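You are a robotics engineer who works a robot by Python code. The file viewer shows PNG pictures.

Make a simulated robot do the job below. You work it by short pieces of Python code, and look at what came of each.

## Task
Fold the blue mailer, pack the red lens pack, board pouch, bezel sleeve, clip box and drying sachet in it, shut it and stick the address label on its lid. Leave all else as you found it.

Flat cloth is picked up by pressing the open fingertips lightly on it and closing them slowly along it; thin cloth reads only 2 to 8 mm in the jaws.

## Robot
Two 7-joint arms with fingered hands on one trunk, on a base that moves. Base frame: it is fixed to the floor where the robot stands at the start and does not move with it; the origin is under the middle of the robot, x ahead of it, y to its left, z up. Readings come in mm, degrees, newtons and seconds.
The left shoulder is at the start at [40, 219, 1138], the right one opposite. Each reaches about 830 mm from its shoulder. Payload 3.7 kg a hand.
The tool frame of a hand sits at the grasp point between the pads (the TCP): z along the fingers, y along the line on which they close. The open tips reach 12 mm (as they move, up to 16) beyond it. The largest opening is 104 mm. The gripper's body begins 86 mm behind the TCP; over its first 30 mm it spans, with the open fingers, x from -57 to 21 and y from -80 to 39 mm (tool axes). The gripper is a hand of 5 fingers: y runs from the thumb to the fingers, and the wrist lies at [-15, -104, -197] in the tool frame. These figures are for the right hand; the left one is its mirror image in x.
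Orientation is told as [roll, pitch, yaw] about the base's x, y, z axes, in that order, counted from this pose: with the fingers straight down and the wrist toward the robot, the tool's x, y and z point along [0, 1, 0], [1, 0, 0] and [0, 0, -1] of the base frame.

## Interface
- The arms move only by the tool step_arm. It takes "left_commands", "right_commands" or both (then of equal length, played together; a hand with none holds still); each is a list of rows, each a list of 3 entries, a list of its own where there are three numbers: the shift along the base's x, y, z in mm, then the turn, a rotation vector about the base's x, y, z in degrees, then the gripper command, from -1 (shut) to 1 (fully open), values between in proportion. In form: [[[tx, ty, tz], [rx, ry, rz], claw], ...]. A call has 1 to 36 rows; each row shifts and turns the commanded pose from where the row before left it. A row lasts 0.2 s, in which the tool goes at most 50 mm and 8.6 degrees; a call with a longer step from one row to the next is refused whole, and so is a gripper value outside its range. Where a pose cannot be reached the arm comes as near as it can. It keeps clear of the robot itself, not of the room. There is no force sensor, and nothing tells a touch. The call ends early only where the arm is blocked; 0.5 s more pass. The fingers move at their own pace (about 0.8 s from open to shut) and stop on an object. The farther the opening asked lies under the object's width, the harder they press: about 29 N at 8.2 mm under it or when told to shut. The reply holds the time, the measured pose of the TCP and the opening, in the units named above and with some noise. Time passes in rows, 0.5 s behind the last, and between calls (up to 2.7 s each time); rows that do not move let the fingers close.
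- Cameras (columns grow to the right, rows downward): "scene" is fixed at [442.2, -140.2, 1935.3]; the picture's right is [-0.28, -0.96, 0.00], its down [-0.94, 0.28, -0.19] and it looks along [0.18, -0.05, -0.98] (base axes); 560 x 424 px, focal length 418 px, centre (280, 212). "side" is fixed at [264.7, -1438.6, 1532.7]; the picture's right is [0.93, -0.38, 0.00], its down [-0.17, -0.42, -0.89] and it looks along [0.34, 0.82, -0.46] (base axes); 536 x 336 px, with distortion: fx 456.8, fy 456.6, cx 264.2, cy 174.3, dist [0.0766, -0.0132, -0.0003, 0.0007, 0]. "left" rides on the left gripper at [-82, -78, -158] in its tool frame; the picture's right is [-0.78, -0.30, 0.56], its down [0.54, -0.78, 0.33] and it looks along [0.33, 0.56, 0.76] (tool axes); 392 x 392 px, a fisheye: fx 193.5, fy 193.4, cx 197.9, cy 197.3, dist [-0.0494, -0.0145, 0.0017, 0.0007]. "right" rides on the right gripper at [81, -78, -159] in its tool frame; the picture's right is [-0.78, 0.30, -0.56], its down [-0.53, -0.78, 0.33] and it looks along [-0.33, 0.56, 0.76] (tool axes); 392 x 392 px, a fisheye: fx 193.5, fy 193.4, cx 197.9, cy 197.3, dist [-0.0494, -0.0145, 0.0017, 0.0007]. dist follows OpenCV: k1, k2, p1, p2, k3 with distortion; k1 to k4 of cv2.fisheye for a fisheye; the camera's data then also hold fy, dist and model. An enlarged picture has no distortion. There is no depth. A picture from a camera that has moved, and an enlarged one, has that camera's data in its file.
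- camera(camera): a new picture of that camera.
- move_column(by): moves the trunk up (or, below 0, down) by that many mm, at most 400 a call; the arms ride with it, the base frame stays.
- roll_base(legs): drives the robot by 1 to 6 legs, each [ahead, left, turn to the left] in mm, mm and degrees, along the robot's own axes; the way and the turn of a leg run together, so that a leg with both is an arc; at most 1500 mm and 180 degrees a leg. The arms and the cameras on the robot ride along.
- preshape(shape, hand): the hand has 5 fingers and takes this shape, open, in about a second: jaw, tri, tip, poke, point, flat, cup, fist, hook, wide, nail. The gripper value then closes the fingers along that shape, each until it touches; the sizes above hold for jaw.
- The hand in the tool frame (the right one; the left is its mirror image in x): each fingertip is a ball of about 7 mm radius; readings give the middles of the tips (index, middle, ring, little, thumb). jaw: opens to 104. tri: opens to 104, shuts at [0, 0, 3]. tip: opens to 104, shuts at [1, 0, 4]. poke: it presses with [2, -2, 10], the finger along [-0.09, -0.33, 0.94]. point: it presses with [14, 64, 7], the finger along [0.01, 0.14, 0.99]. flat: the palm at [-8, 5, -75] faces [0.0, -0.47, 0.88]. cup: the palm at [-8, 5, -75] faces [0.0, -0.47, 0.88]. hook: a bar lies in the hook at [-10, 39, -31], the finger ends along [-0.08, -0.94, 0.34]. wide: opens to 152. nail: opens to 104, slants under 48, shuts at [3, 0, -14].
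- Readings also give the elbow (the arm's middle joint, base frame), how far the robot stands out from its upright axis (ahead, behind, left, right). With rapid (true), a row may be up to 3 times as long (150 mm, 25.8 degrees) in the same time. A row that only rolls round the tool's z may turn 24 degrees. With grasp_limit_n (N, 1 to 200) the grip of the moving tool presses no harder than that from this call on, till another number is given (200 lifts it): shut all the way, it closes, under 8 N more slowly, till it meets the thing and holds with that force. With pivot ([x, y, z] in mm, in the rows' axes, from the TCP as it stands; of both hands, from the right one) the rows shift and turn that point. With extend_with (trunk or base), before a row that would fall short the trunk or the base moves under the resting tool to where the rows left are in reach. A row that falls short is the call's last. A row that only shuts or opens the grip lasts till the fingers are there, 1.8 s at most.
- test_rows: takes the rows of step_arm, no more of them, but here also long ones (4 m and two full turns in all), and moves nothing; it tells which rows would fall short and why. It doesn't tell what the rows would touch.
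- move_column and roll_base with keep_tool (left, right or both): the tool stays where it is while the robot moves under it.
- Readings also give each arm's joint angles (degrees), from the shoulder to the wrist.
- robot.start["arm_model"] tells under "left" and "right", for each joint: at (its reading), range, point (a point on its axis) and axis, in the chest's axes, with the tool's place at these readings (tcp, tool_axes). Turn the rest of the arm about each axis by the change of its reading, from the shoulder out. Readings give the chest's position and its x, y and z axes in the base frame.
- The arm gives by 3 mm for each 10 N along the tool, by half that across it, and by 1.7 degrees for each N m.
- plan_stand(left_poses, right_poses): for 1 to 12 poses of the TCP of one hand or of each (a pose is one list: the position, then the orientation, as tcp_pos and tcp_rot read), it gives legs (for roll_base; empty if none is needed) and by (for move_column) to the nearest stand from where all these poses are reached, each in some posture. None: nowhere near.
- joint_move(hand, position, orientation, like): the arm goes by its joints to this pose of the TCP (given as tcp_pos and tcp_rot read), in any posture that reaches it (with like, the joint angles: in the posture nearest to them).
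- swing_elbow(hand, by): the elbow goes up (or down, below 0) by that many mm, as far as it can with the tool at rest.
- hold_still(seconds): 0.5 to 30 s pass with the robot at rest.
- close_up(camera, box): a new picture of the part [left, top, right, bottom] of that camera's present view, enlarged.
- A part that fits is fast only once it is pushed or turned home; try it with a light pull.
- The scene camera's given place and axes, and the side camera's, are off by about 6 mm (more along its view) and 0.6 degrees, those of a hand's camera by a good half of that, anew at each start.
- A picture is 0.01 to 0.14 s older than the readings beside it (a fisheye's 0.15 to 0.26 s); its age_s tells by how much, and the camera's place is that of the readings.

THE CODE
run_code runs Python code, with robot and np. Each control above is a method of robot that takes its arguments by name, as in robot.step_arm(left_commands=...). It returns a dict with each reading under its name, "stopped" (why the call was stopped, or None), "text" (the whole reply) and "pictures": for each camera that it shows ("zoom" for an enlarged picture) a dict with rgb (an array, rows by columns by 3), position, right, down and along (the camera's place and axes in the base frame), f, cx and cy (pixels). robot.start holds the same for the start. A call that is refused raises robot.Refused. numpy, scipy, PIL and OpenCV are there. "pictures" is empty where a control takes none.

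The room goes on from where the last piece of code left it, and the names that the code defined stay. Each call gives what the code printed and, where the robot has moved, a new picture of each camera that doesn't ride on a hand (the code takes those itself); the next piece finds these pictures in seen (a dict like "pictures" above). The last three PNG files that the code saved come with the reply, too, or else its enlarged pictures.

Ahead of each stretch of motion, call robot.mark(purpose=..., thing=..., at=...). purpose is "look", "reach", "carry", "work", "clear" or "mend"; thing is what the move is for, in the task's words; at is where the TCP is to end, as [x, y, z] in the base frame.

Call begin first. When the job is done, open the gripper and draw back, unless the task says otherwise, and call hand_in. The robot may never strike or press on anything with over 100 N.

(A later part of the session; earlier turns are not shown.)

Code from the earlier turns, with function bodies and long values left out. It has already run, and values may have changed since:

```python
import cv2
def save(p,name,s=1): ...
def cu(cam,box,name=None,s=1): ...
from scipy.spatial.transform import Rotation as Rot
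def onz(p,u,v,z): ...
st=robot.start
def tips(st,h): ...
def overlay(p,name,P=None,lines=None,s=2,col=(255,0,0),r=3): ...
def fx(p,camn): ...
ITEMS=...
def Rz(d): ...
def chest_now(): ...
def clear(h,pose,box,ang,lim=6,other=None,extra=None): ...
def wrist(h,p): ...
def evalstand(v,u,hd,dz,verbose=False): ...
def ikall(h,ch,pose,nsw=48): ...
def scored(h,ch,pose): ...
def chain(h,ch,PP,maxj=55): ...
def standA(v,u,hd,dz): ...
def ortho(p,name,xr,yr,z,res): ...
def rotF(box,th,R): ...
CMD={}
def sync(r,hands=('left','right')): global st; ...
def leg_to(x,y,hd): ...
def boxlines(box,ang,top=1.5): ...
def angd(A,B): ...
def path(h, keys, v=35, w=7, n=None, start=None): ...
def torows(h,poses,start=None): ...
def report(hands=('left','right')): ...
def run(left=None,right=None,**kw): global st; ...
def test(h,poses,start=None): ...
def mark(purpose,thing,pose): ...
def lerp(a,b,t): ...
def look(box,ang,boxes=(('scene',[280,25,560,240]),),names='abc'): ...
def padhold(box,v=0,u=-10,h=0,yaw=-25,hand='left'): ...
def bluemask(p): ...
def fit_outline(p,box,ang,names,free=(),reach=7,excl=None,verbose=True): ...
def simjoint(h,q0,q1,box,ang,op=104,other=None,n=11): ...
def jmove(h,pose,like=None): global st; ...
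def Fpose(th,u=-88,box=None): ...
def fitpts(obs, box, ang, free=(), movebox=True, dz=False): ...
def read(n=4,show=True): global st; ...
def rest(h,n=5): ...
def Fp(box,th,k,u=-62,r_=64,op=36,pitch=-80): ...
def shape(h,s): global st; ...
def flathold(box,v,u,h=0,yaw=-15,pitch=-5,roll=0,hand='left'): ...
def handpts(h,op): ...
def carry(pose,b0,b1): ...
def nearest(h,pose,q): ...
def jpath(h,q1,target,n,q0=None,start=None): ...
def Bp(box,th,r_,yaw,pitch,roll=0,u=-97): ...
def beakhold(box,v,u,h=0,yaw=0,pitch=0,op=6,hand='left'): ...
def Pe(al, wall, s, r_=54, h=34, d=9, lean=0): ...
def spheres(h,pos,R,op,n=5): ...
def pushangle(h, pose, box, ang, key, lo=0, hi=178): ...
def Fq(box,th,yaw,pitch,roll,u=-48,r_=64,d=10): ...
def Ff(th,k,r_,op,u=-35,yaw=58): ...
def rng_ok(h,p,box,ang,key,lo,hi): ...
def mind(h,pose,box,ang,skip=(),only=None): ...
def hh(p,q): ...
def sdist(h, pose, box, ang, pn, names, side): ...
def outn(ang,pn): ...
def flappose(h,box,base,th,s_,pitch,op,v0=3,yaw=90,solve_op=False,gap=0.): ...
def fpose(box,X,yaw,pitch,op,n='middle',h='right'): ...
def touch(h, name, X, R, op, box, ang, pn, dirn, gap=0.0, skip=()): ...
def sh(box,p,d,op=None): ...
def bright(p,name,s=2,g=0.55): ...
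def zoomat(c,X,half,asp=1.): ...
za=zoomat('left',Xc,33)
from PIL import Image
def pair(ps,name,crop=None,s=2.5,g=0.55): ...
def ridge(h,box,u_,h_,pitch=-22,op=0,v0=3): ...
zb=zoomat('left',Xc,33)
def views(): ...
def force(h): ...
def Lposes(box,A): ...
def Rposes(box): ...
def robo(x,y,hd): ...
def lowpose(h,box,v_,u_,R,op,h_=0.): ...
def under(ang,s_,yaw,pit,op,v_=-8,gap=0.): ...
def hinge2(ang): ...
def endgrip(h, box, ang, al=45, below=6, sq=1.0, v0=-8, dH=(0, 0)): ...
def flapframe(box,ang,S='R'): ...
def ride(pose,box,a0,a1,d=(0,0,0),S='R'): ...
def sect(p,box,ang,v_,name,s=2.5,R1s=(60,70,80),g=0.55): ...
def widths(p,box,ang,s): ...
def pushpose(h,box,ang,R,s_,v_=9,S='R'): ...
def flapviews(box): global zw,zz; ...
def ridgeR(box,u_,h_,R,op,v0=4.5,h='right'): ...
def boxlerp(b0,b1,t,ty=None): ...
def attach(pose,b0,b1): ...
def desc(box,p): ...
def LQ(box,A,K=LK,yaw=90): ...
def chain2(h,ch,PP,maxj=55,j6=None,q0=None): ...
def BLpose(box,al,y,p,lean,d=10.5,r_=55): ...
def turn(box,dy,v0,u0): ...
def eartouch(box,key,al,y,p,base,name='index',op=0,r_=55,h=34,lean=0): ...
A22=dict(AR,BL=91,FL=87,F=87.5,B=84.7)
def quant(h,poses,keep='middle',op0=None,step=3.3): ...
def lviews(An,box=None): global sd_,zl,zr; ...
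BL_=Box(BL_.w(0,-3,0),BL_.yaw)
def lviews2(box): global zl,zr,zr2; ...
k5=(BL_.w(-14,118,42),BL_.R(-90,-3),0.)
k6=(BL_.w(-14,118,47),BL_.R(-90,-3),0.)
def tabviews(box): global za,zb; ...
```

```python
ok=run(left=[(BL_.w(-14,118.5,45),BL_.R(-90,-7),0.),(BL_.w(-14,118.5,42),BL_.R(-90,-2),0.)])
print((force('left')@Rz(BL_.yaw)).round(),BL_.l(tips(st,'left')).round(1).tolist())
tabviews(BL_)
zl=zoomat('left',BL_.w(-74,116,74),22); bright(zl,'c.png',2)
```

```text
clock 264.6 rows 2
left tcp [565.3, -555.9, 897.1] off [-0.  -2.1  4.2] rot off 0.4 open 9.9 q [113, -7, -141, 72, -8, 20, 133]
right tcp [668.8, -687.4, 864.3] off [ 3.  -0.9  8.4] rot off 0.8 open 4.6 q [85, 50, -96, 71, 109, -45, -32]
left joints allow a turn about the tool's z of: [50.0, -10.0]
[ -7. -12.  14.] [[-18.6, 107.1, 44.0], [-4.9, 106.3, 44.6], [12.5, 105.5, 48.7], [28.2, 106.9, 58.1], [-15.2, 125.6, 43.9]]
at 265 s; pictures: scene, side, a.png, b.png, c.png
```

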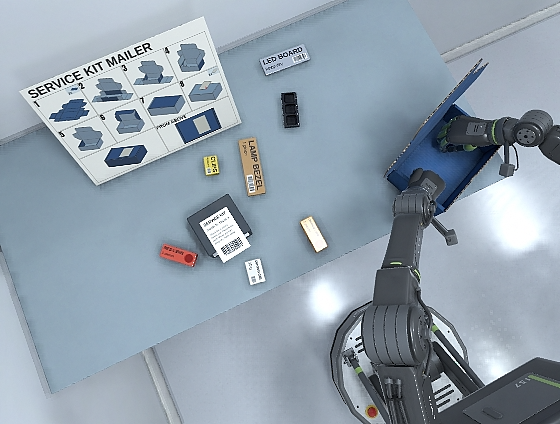

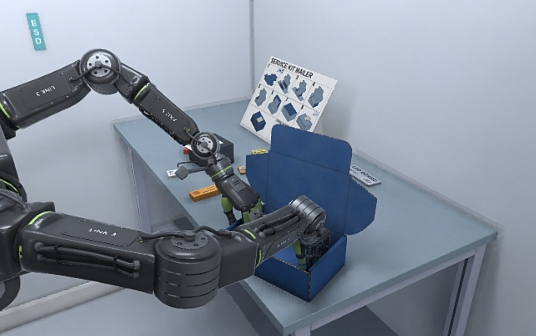

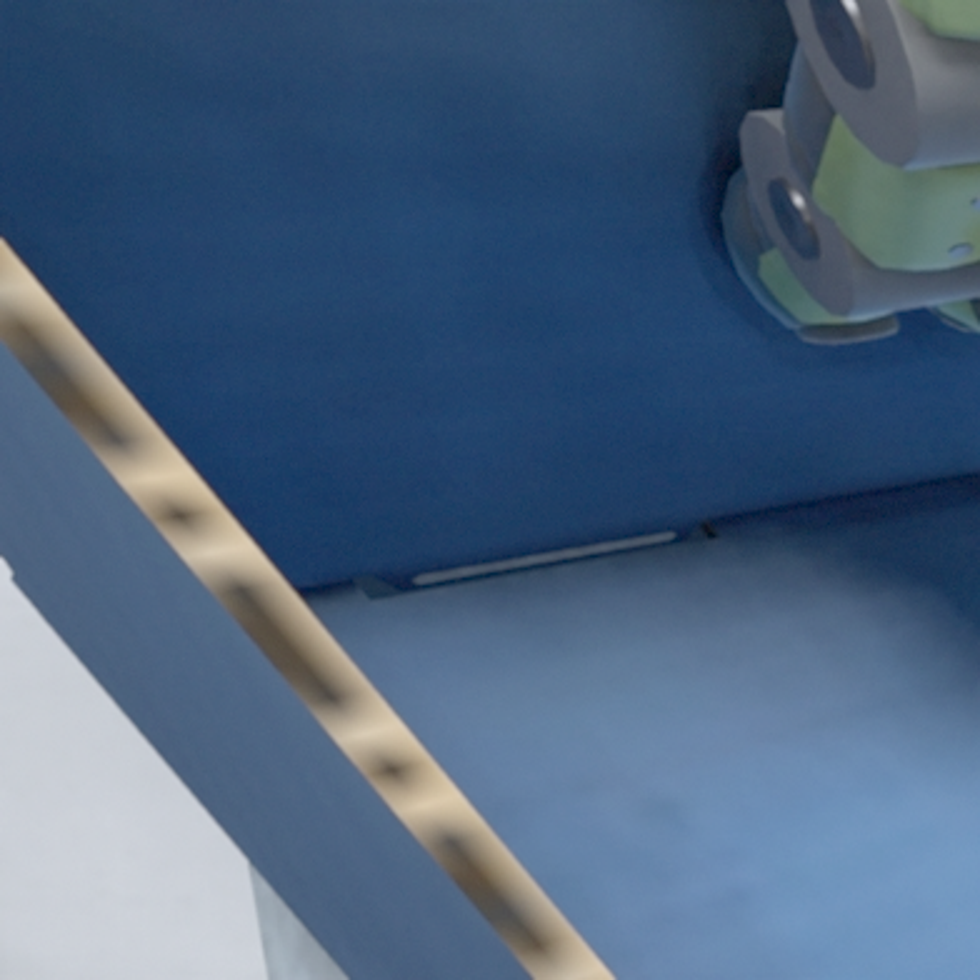

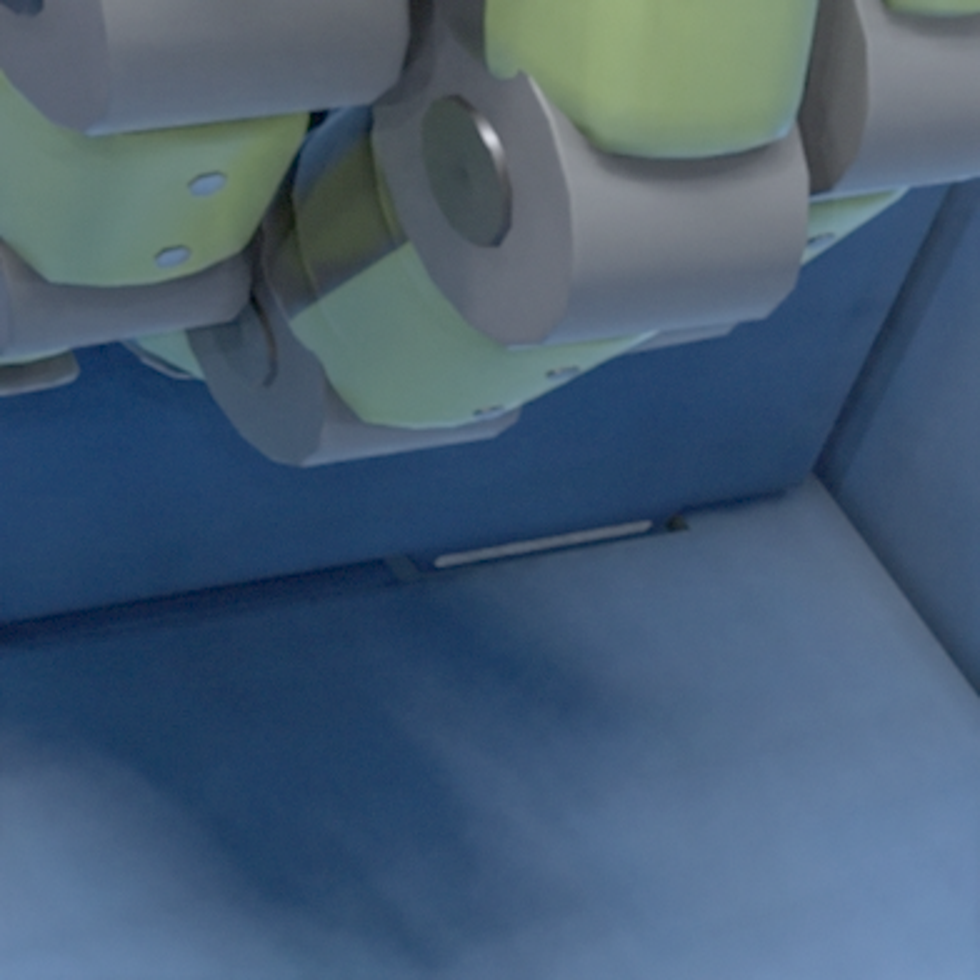

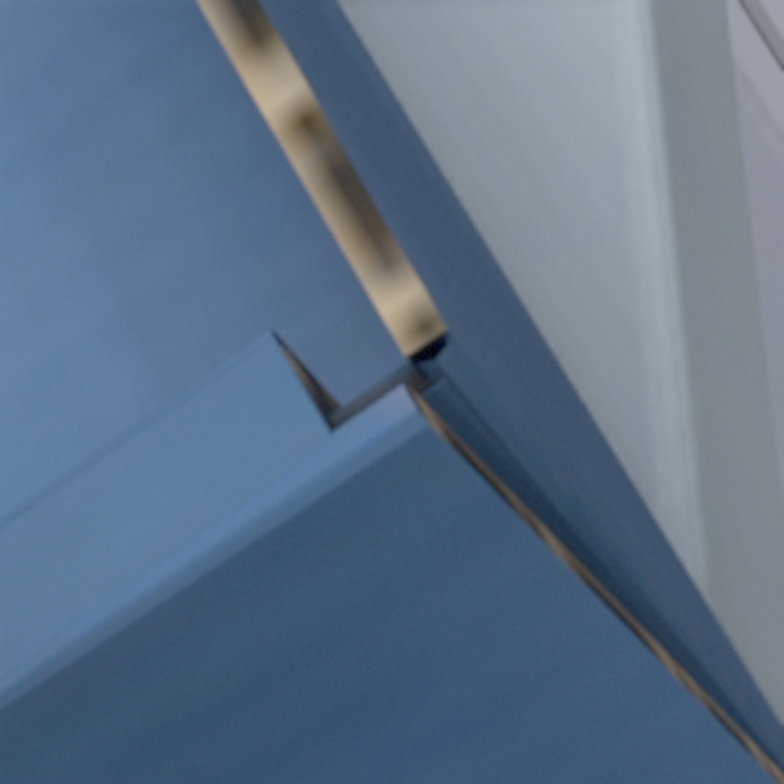

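```python
def beadh(p,c1,c2,b1,b2,s=2.5,box=None):
    box=box or BL_; z=box.O[2]
    Lf=lambda q: box.l(onz(p,q[0]/s,q[1]/s,z))
    C1,C2,B1_,B2_=map(Lf,(c1,c2,b1,b2)); cam_=box.l(p['position'])
    e=(C2-C1)/np.linalg.norm(C2-C1); n=np.array([-e[1],e[0],0])
    m=(C1+C2)/2; b=(B1_+B2_)/2; ray_=(b-cam_)/cam_[2]
    hb=((b-m)@e)/(ray_@e); print('slot len',np.linalg.norm(C2-C1).round(2),'mid',m.round(1),'bead len',np.linalg.norm(B2_-B1_).round(2),'dv',((b-m)@e).round(2),'du',((b-m)@n).round(2),'ray',ray_.round(2),'h',hb.round(2),'u-us',((b-m)@n-hb*(ray_@n)).round(2))
beadh(za,(372,598),(719,537),(413,582),(677,537))
beadh(zb,(403,583),(690,529),(434,564),(652,524))
za2=zoomat('right',BL_.w(-41,112,0),33); zb2=zoomat('right',BL_.w(41,112,0),33)
def crop(p,name,box,s):
    im=p['rgb'].astype(float); im=np.clip((im/255)**0.6*255*1.15,0,255).astype(np.uint8)
    Image.fromarray(im[box[1]:box[3],box[0]:box[2]]).resize(((box[2]-box[0])*s,(box[3]-box[1])*s),Image.BICUBIC).save(name)
crop(za,'a.png',(135,195,305,255),7); crop(zb,'b.png',(140,190,290,250),7)
```

```text
slot len 32.2 mid [-41.7 115.5   0. ] bead len 24.45 dv 0.02 du 0.9 ray [ 0.3  0.7 -1. ] h 0.05 u-us 0.86
slot len 32.33 mid [ 40.8 115.5   0. ] bead len 24.53 dv 0.2 du 1.25 ray [ 0.8  0.7 -1. ] h 0.25 u-us 1.07
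at 265 s; pictures: a.png, b.png
```

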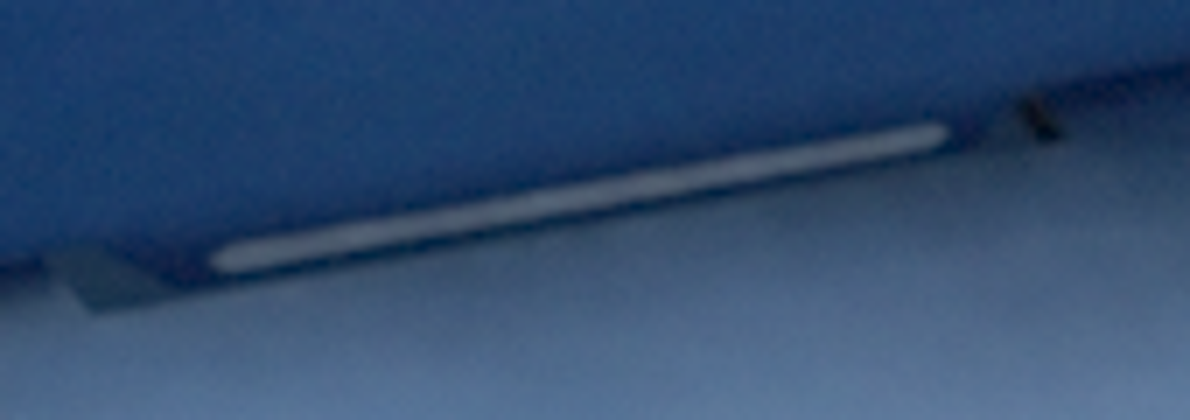

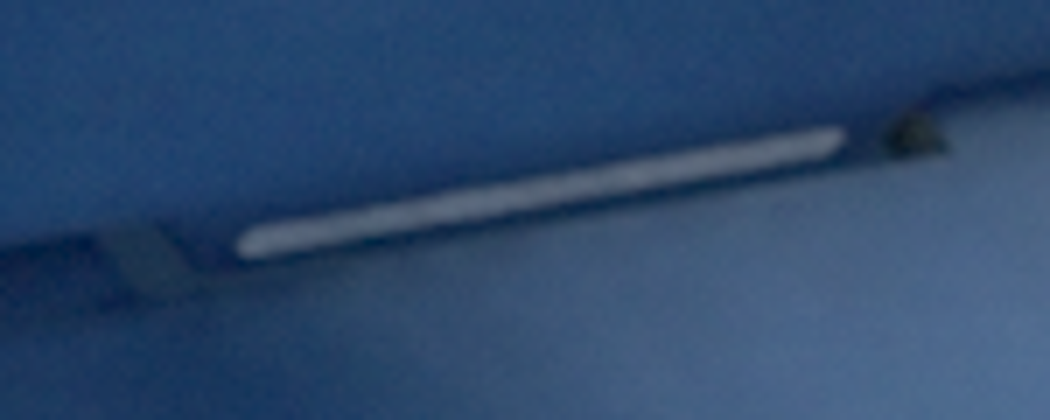

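```python
mark('work','blue mailer (left roll flap)',BL_.w(-14,118,47))
ok=run(left=[(BL_.w(-14,117,44),BL_.R(-90,-2),0.),(BL_.w(-14,117,44),BL_.R(-90,-2),26.)])
print((force('left')@Rz(BL_.yaw)).round(),BL_.l(tips(st,'left')).round(1).tolist())
tabviews(BL_)
zl=zoomat('left',BL_.w(-74,116,74),22); bright(zl,'c.png',2)
```

```text
clock 266.6 rows 2
left tcp [565.3, -555.5, 896.5] off [-0.8 -0.4  1.6] rot off 0.4 open 26.5 q [112, -7, -139, 72, -12, 20, 136]
right tcp [668.9, -687.3, 864.3] off [ 3.1 -0.8  8.4] rot off 0.7 open 4.6 q [84, 49, -96, 71, 109, -45, -32]
left joints allow a turn about the tool's z of: [50.0, -10.0]
[-6.  0.  5.] [[-20.8, 96.8, 42.2], [-4.0, 97.3, 42.1], [11.6, 97.4, 46.1], [26.9, 94.4, 58.7], [-15.4, 137.9, 42.4]]
at 267 s; pictures: scene, side, a.png, b.png, c.png
```

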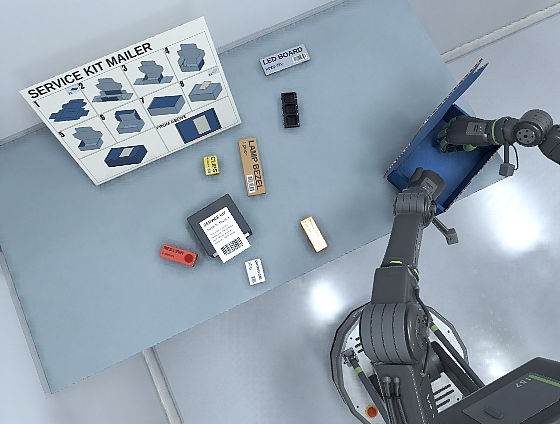

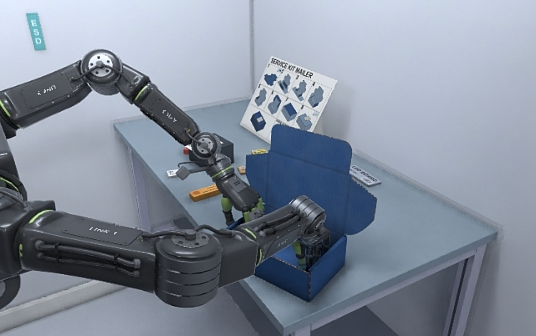

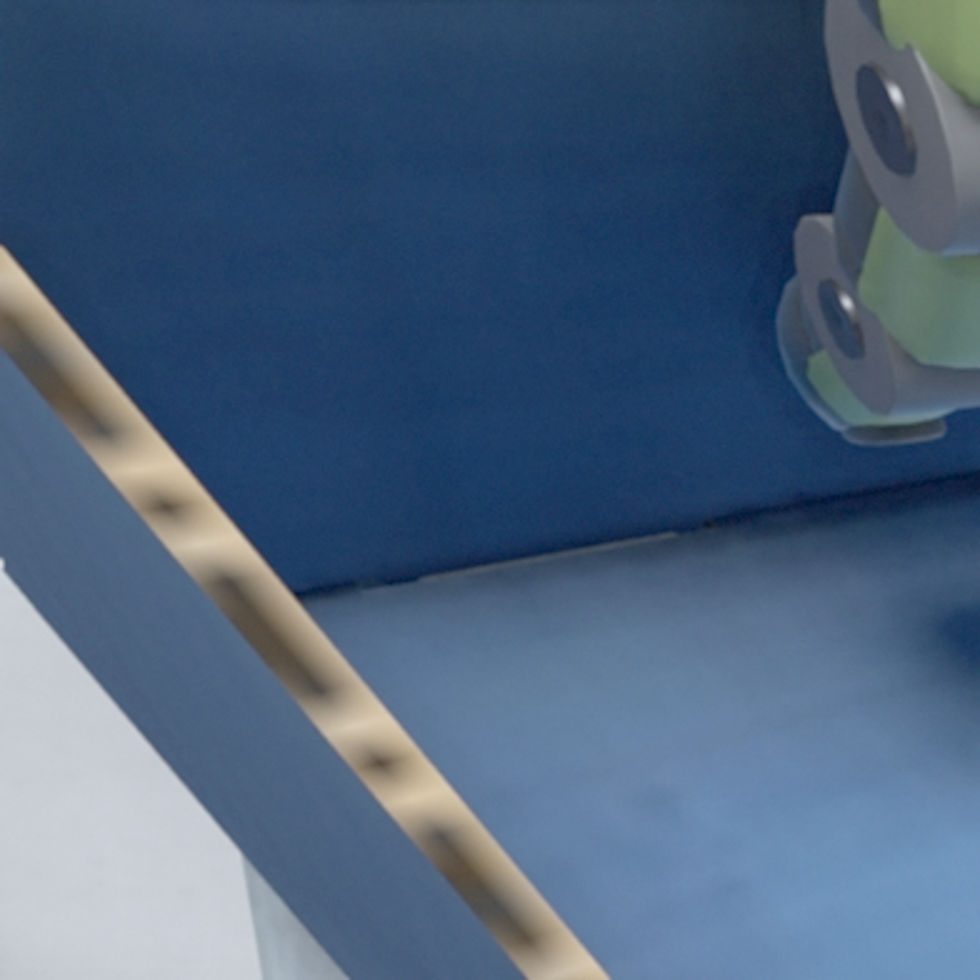

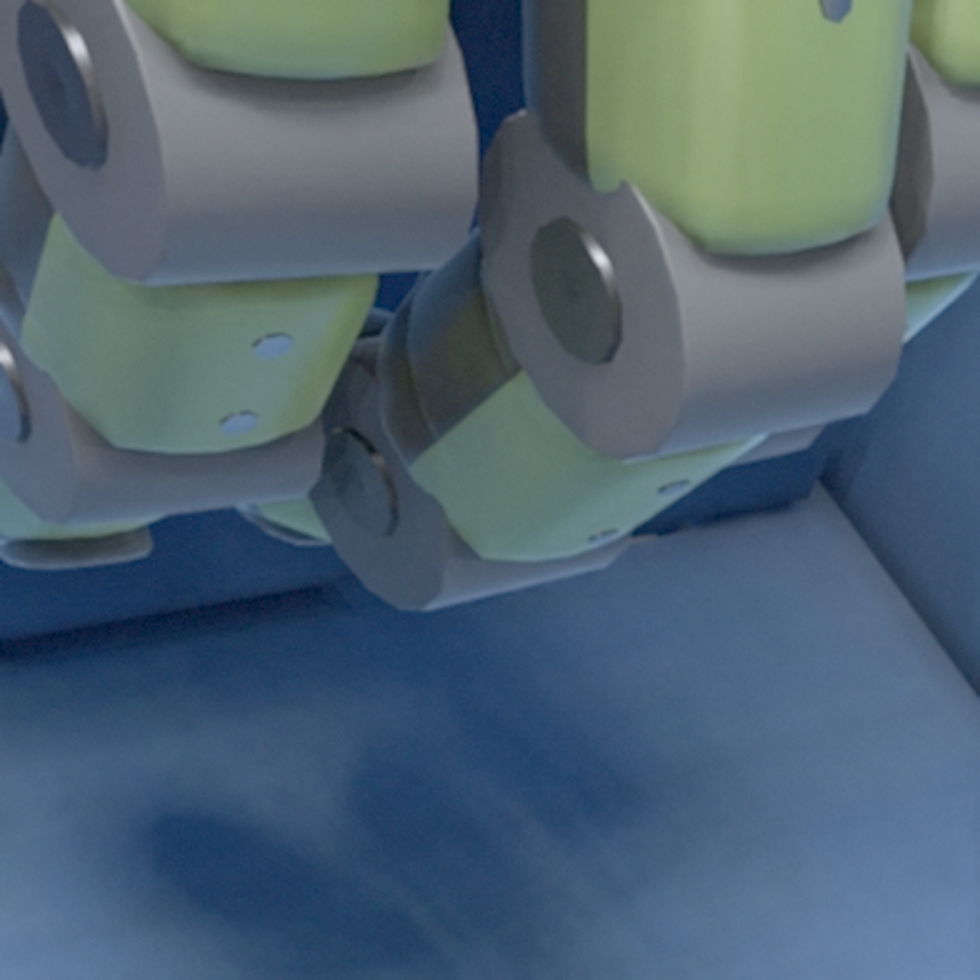

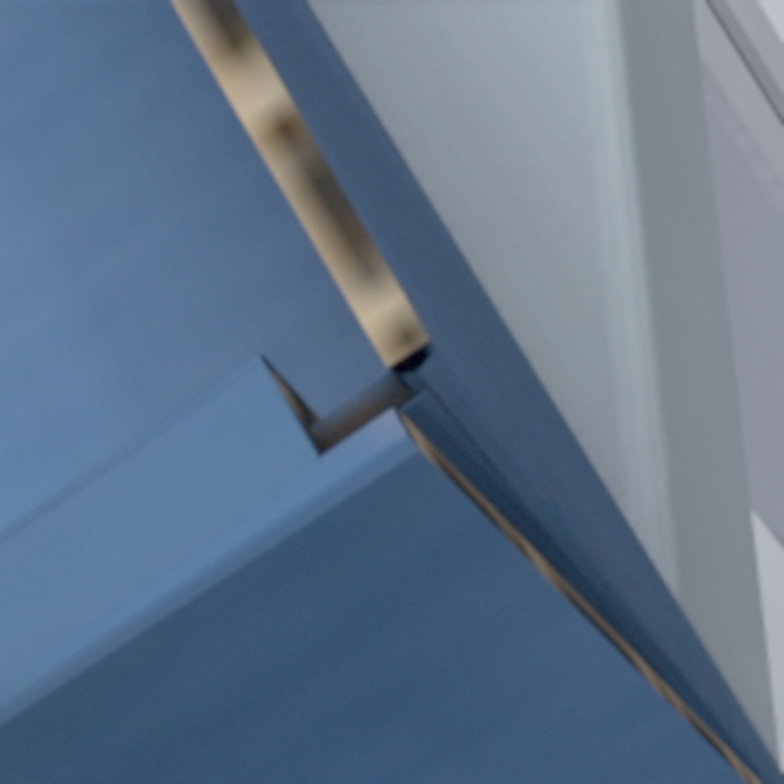

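```python
AC=dict(A22,L=90,L1=90,L2=90,FL=90,BL=90,B=85.5,F=87.5)
p1=cu('scene',[95,95,235,180]); save(p1,'a.png') if False else Image.fromarray(p1['rgb']).resize((1120,848),Image.BICUBIC).save('a.png')
p2=cu('scene',[150,120,290,290]); Image.fromarray(p2['rgb']).resize((1120,848),Image.BICUBIC).save('b.png')
p3=zoomat('left',BL_.w(60,0,170),110); bright(p3,'c.png',2.2)
print(ITEMS)
```

```text
{'gel': (array([508.8, -97.9, 857. ]), np.float64(59.55333235823699), np.float64(39.17142304838553), np.float64(-1.9571768892850514)), 'red': (array([605.1,  77.5, 868.5]), np.float64(89.41382390339055), np.float64(33.23236711570824), np.float64(55.66643871565054)), 'clips': (array([812.2, -65.1, 865. ]), np.float64(49.50159673459043), np.float64(34.562997957500045), np.float64(-8.139139495785798)), 'bezel': (array([ 780.1, -167.9,  858. ]), np.float64(157.17921353639034), np.float64(47.580148792725126), np.float64(-6.410285454773543)), 'board': (array([1054. , -347.1,  858. ]), np.float64(134.1570092090247), np.float64(50.69709695593007), np.float64(-84.93933240334998)), 'tray': (array([ 905.3, -330. ,  866. ]), np.float64(98.80483925103422), np.float64(41.54115416457823), np.float64(-25.13748140856225))}
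at 267 s; pictures: a.png, b.png, c.png
```

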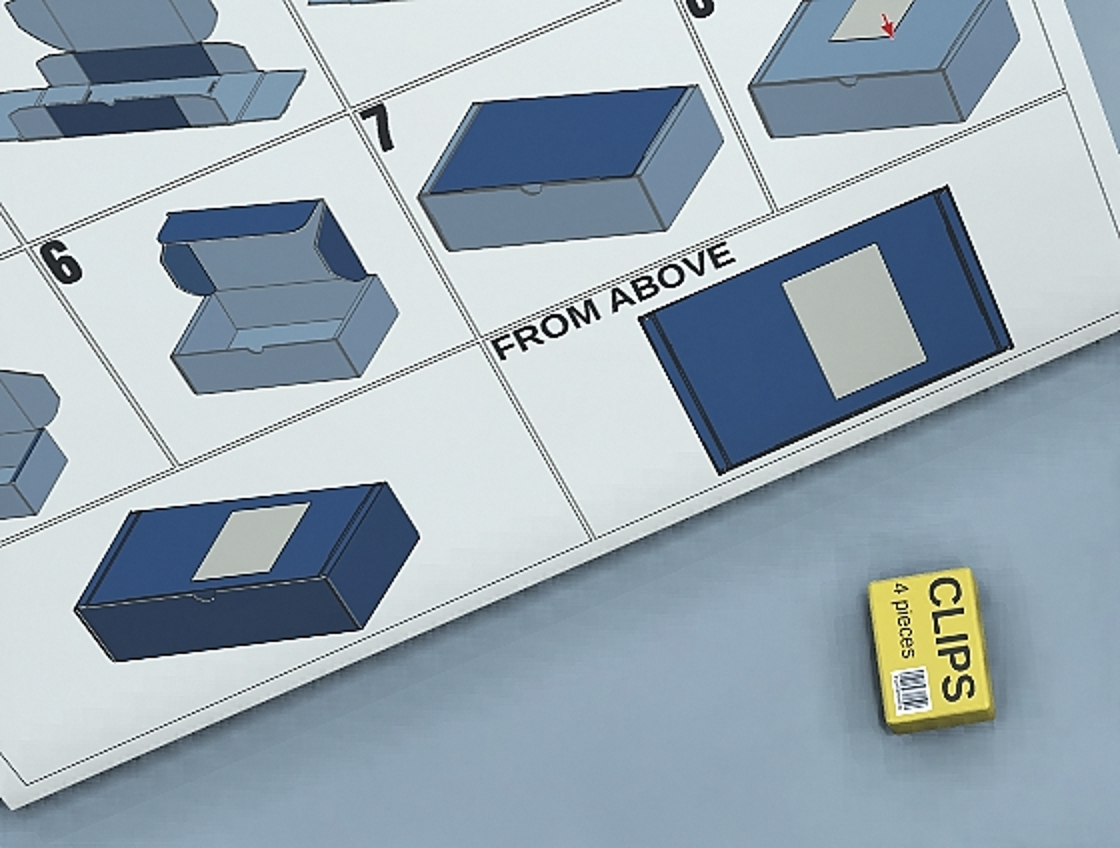

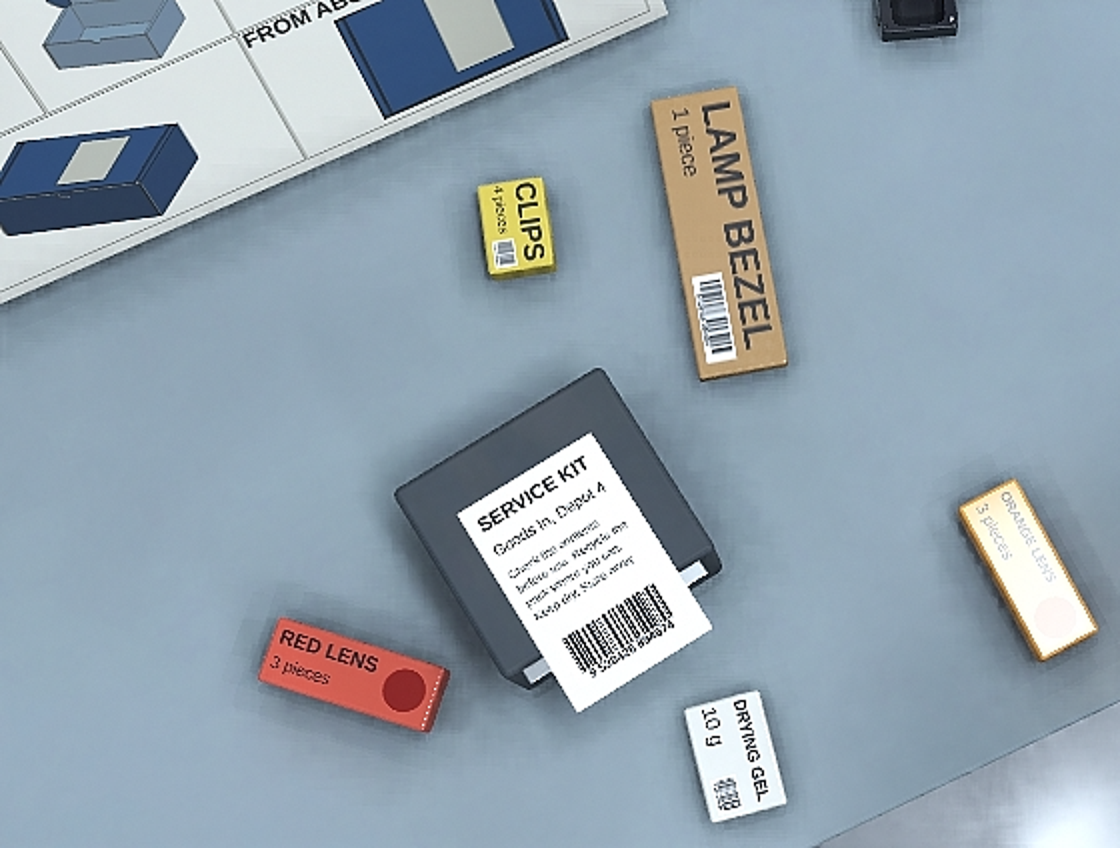

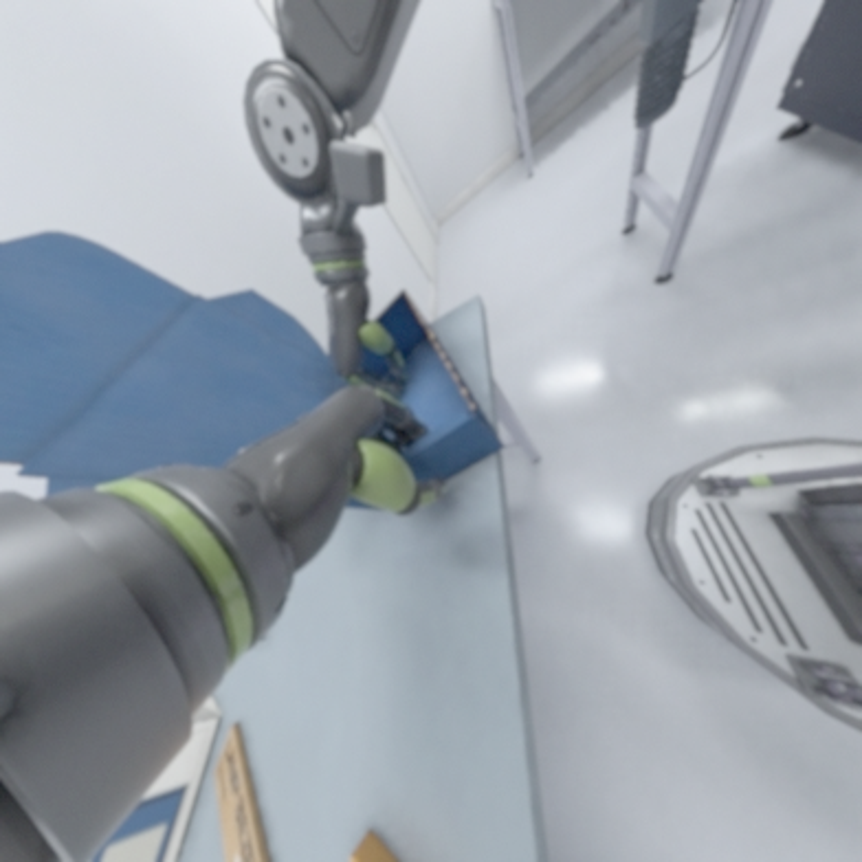

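```python
Hm_=cv2.getPerspectiveTransform(np.float32([(640,318),(948,186),(1013,347),(720,474)]),np.float32([(78.5,123.5),(78.5,-123.5),(-78.5,-123.5),(-78.5,123.5)]))
LC=cv2.perspectiveTransform(np.float32([[(782,283),(877,243),(927,360),(836,399)]]),Hm_)[0]; print(LC.round(1),LC.mean(0))
def lidgeo(ang):
    B_=np.radians(ang['B']); H=np.array([77+78.5*np.cos(B_),0,-1.5+78.5*np.sin(B_)])
    lam=ang['B']-90+ang.get('lid',0); phi=lam+ang.get('tuck',0)
    dv=lambda a:np.array([-np.sin(np.radians(a)),0,np.cos(np.radians(a))]); nv=lambda a:np.array([np.cos(np.radians(a)),0,np.sin(np.radians(a))])
    return H,H+151*dv(lam),dv(lam),nv(lam),dv(phi),nv(phi),lam,phi
def sideR(box,psi,yawin=0,sg=1):
    # left hand (sg=1) from the side, closing line psi degrees above +v; yawin turns the fingers about the closing line
    y=np.array([np.cos(np.radians(psi)),0,np.sin(np.radians(psi))]); z=np.array([0,-sg,0.]); x=np.cross(y,z)
    R=np.c_[x,y,z]@Rot.from_euler('y',yawin,degrees=True).as_matrix()
    return Rz(box.yaw)@R
def tuckpinch(box,ang,lead,op,s_=56,u_=88,tilt=0):
    H,Cc,dl,nl,dt,nt,lam,phi=lidgeo(ang)
    R=sideR(box,phi+lead,tilt); return (box.w(Cc+s_*dt+[0,u_,0])-R@np.array([0,0,3.]),R,op)
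HRn=CMD['right']
for tilt in (0,15):
  TK=[(0,0,6),(0,14,14),(-2,35,16),(-5,60,16),(-8,80,14),(-10,96,12)]
  seqT=[tuckpinch(BL_,dict(AC,lid=l_,tuck=t_),ld,3.,tilt=tilt) for l_,t_,ld in TK]
  for p,(l_,t_,ld) in zip(seqT,TK): print(desc(BL_,p),BL_.l(wrist('left',p)).round(),clear('left',p,BL_,dict(AC,lid=l_,tuck=t_),lim=12,other=HRn))
  for j6 in (None,-1,1):
    sc,sol=chain2('left',chest_now(),seqT,50,j6); print(tilt,j6,round(sc,1),[s[0].round().astype(int).tolist() for s in sol] if sol else None)
print(st['left_joint angles'])
```

```text
[[ 58.   18.1]
 [ 57.3 -58.4]
 [-57.5 -58.1]
 [-57.2  18.1]] [  0.1 -20.1]
([99.4, 91.0, 283.1], [-90.0, -1.0, 0.0], 3) [ -4. 288. 265.] ['tuck:index -1']
([85.8, 91.0, 282.5], [-90.0, -24.0, 0.0], 3) [ -4. 288. 227.] ['tuck:index -2']
([73.5, 91.0, 276.0], [-90.0, -45.0, -0.0], 3) [ 10. 288. 192.] ['tuck:index -2']
([64.9, 91.0, 261.3], [-90.0, -66.0, 0.0], 3) [ 37. 288. 160.] ['tuck:index -2']
([64.1, 91.0, 245.6], [-90.0, -82.0, 0.0], 3) [ 64. 288. 141.] ['tuck:index -2', 'WL:palm2 12']
([65.6, 91.0, 231.2], [90.0, -86.0, 180.0], 3) [ 87. 288. 128.] ['tuck:index -2', 'WL:palm2 7']
0 None 17.4 [[105, 14, -116, 86, -13, -39, -146], [105, 11, -124, 85, -32, -51, -143], [100, 10, -125, 80, -50, -59, -150], [95, 8, -126, 71, -69, -65, -155], [73, 12, -91, 62, -116, -49, -153], [76, 9, -98, 52, -121, -59, -153]]
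0 -1 17.4 [[105, 14, -116, 86, -13, -39, -146], [105, 11, -124, 85, -32, -51, -143], [100, 10, -125, 80, -50, -59, -150], [95, 8, -126, 71, -69, -65, -155], [73, 12, -91, 62, -116, -49, -153], [76, 9, -98, 52, -121, -59, -153]]
0 1 -44.0 [[48, -5, -30, 86, 13, -39, 98], [40, -13, -20, 85, 26, -24, 52], [45, 0, -36, 80, 66, -2, 14], [58, 11, -62, 71, 47, 26, 36], [62, 10, -69, 62, 37, 40, 38], [63, 8, -69, 52, 25, 50, 39]]
([99.4, 90.9, 283.9], [-75.0, -1.0, 0.0], 3) [ -6. 285. 318.] ['tuck:index -1']
([85.5, 90.9, 283.2], [-75.0, -24.0, 0.0], 3) [-24. 285. 275.] ['tuck:index -2']
([73.0, 90.9, 276.6], [-75.0, -44.0, 0.0], 3) [-27. 285. 230.] ['tuck:index -2']
([64.2, 90.9, 261.6], [-75.0, -66.0, -0.0], 3) [-11. 285. 181.] ['tuck:index -2']
([63.3, 90.9, 245.7], [-75.0, -82.0, -0.0], 3) [ 12. 285. 148.] ['tuck:index -2']
([64.8, 90.9, 231.2], [105.0, -86.0, 180.0], 3) [ 35. 285. 125.] ['tuck:index -2']
15 None 10.8 [[81, 16, -72, 86, 23, -44, 135], [70, 14, -66, 90, -3, -40, 128], [65, 15, -68, 89, -33, -33, 134], [39, -4, -32, 83, -78, 3, 124], [35, -12, -19, 76, -56, 25, 80], [38, -12, -17, 67, -47, 38, 62]]
15 -1 -36.0 [[67, 9, -52, 86, 21, -50, 114], [45, -10, -26, 90, 6, -41, 69], [36, -19, -17, 89, 23, -25, 23], [42, 0, -37, 83, 70, 2, -18], [48, 6, -49, 76, 33, 20, 17], [46, 2, -42, 67, 1, 31, 34]]
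15 1 -45.2 [[96, 18, -93, 86, 22, -38, 157], [61, 9, -53, 90, 0, -40, 111], [60, 12, -61, 89, -30, -30, 125], [39, -4, -32, 83, -78, 3, 124], [33, -21, -7, 76, -74, 34, 88], [36, -20, -5, 67, -65, 45, 69]]
[112.5, -6.6, -139.4, 71.8, -12.1, 20.1, 136.2]
at 267 s; pictures: none, as the robot has not moved
```

```python
def slerpR(a,b,t): return Rot.from_rotvec(t*Rot.from_matrix(b@a.T).as_rotvec()).as_matrix()@a
tilt=20
seqT=[tuckpinch(BL_,dict(AC,lid=l_,tuck=t_),ld,0.,tilt=tilt) for l_,t_,ld in TK]
T0=(seqT[0][0],seqT[0][1],36.); Tpre=(T0[0]-T0[1]@np.array([0,0,42.]),T0[1],40.)
Rc=CMD['left'][1]
u1=(BL_.w(-14,119,100),slerpR(Rc,T0[1],0.07),30.); u2=(BL_.w(2,150,200),slerpR(Rc,T0[1],0.45),36.); u3=(BL_.w(52,152,280),slerpR(Rc,T0[1],0.8),40.)
PA_=path('left',[(u1,25),u2,u3,Tpre,(T0,16)],v=40,w=8)
for p in PA_: print(desc(BL_,p),clear('left',p,BL_,AC,lim=9,other=HRn))
PT_=path('left',seqT[1:],v=14,w=7,start=seqT[0]); print(len(PA_),len(PT_))
test('left',PA_+PT_)
```

```text
([-14.2, 117.4, 64.7], [-1.0, -3.0, -89.0], 28) ['L:thumb 7', 'L1:thumb 8']
([-14.1, 118.2, 84.5], [-2.0, -4.0, -87.0], 29) ['L:thumb 9', 'L1:thumb 9']
([-13.9, 119.2, 102.8], [-4.0, -6.0, -84.0], 30) []
([-12.9, 121.7, 119.8], [-7.0, -8.0, -80.0], 31) []
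([-10.8, 126.0, 136.0], [-11.0, -10.0, -76.0], 32) []
([-8.1, 131.5, 151.5], [-15.0, -12.0, -70.0], 33) []
([-4.9, 137.5, 166.5], [-20.0, -14.0, -64.0], 34) []
([-1.7, 143.4, 181.1], [-25.0, -16.0, -58.0], 35) []
([1.2, 148.6, 195.5], [-30.0, -16.0, -52.0], 36) []
([4.5, 152.6, 210.2], [-34.0, -17.0, -46.0], 37) []
([10.6, 155.2, 225.6], [-39.0, -16.0, -40.0], 37) []
([18.9, 156.4, 240.9], [-44.0, -16.0, -35.0], 38) []
([28.7, 156.4, 255.2], [-48.0, -15.0, -29.0], 39) []
([39.1, 155.2, 267.9], [-53.0, -13.0, -23.0], 40) []
([49.4, 152.8, 277.9], [-57.0, -11.0, -18.0], 40) []
([61.0, 148.5, 285.6], [-61.0, -9.0, -12.0], 40) []
([76.9, 141.4, 292.6], [-66.0, -5.0, -6.0], 40) []
([92.0, 134.1, 297.4], [-69.0, -2.0, -1.0], 40) []
([101.2, 128.5, 298.4], [-70.0, -1.0, 0.0], 40) []
([104.8, 119.0, 296.4], [-70.0, -1.0, 0.0], 39) []
([104.1, 105.6, 291.7], [-70.0, -1.0, 0.0], 38) []
([99.4, 90.8, 284.1], [-70.0, -1.0, 0.0], 36) []
22 14
every row is in reach
left fingertips at the last pose, as now bent (base frame): [[644.0, -546.0, 1103.0], [655.0, -533.0, 1104.0], [662.0, -518.0, 1105.0], [662.0, -499.0, 1108.0], [649.0, -539.0, 1062.0]]
at 267 s; pictures: scene, side
```

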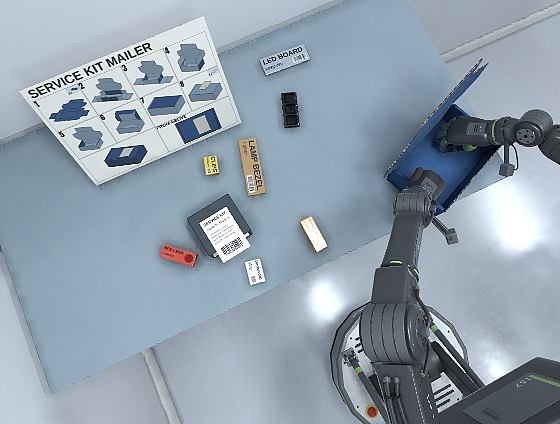

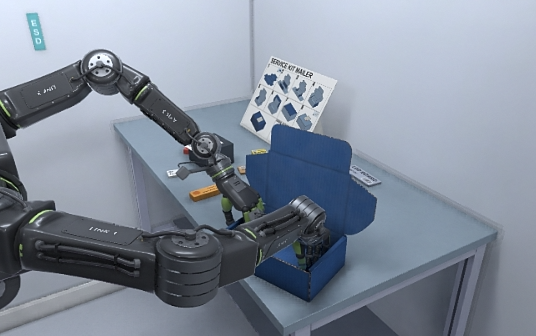

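```python
pa=fx(cu('scene',[360,45,520,225]),'scene'); overlay(pa,'a.png',lines=boxlines(BL_,AC,0),s=2)
sd_=fx(cu('side',[230,110,390,310]),'side'); overlay(sd_,'b.png',lines=boxlines(BL_,AC,0),s=2)
```

```text
at 267 s; pictures: a.png, b.png
```

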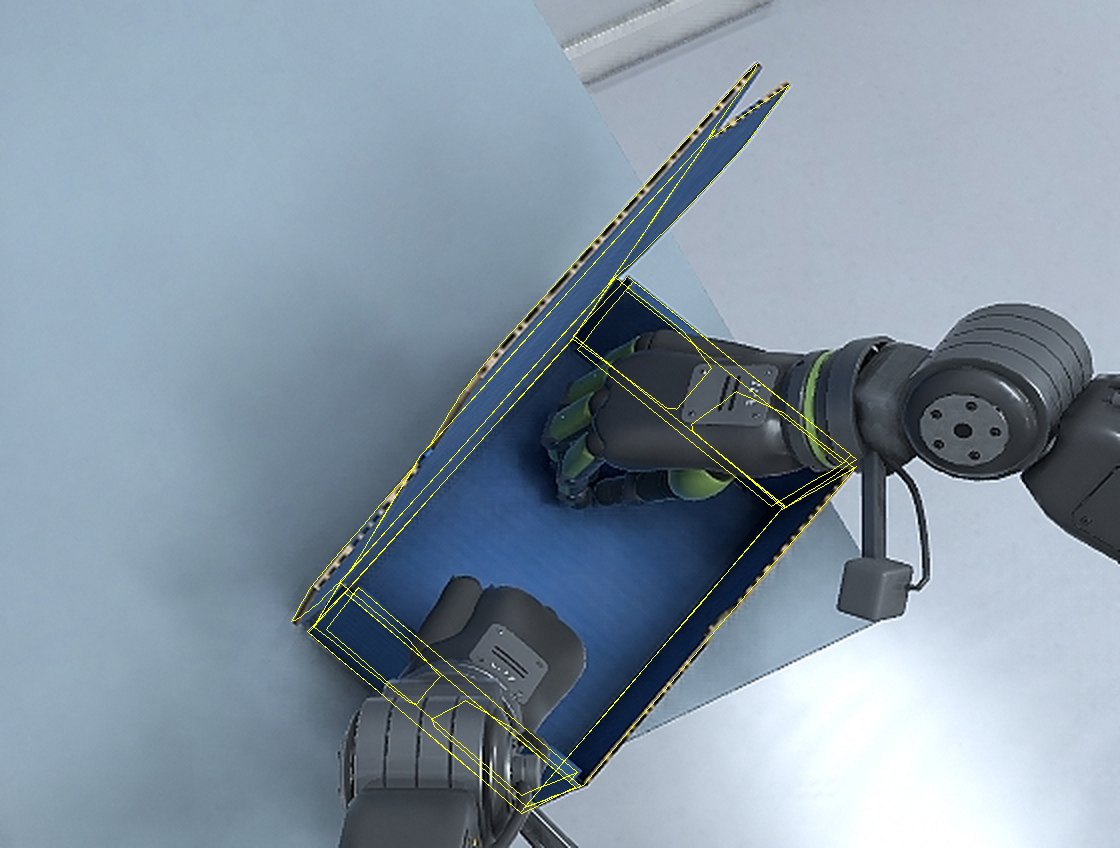

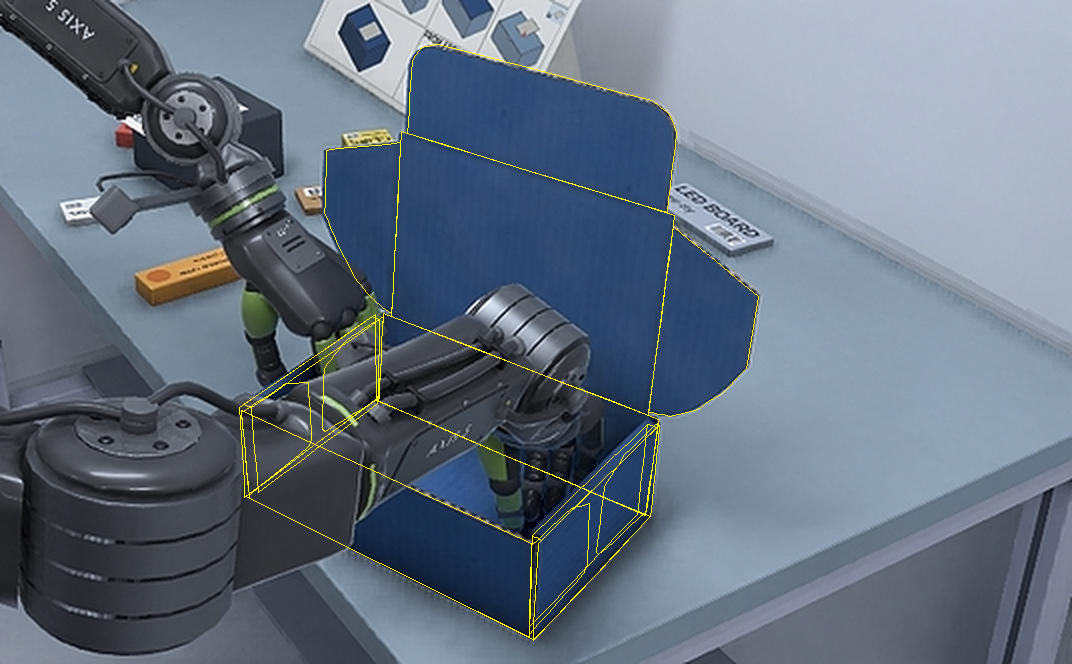

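```python
mark('reach','blue mailer (tuck flap)',T0)
ok=run(left=PA_)
print(BL_.l(tips(st,'left')).round(1))
pa=fx(cu('scene',[360,45,520,225]),'scene'); overlay(pa,'a.png',lines=boxlines(BL_,AC,0),s=2)
sd_=fx(cu('side',[230,90,390,290]),'side'); overlay(sd_,'b.png',lines=boxlines(BL_,AC,0),s=2)
zr=zoomat('right',BL_.w(0,112,0),45); bright(zr,'c.png',2.5)
```

```text
clock 271.5 rows 22
left tcp [677.2, -520.6, 1136.8] off [ 0.2 -0.5  1.8] rot off 0.4 open 32.5 q [99, 17, -93, 86, 32, -40, 148]
right tcp [668.9, -687.2, 864.3] off [ 3.1 -0.7  8.4] rot off 0.7 open 4.6 q [85, 50, -96, 71, 109, -45, -32]
left joints allow a turn about the tool's z of: [130.0, -100.0]
[[122.3  83.9 291.4]
 [124.   89.7 274.9]
 [125.9  99.1 260.7]
 [128.4 115.6 251.4]
 [ 79.   88.5 284.3]]
at 271 s; pictures: scene, side, a.png, b.png, c.png
```

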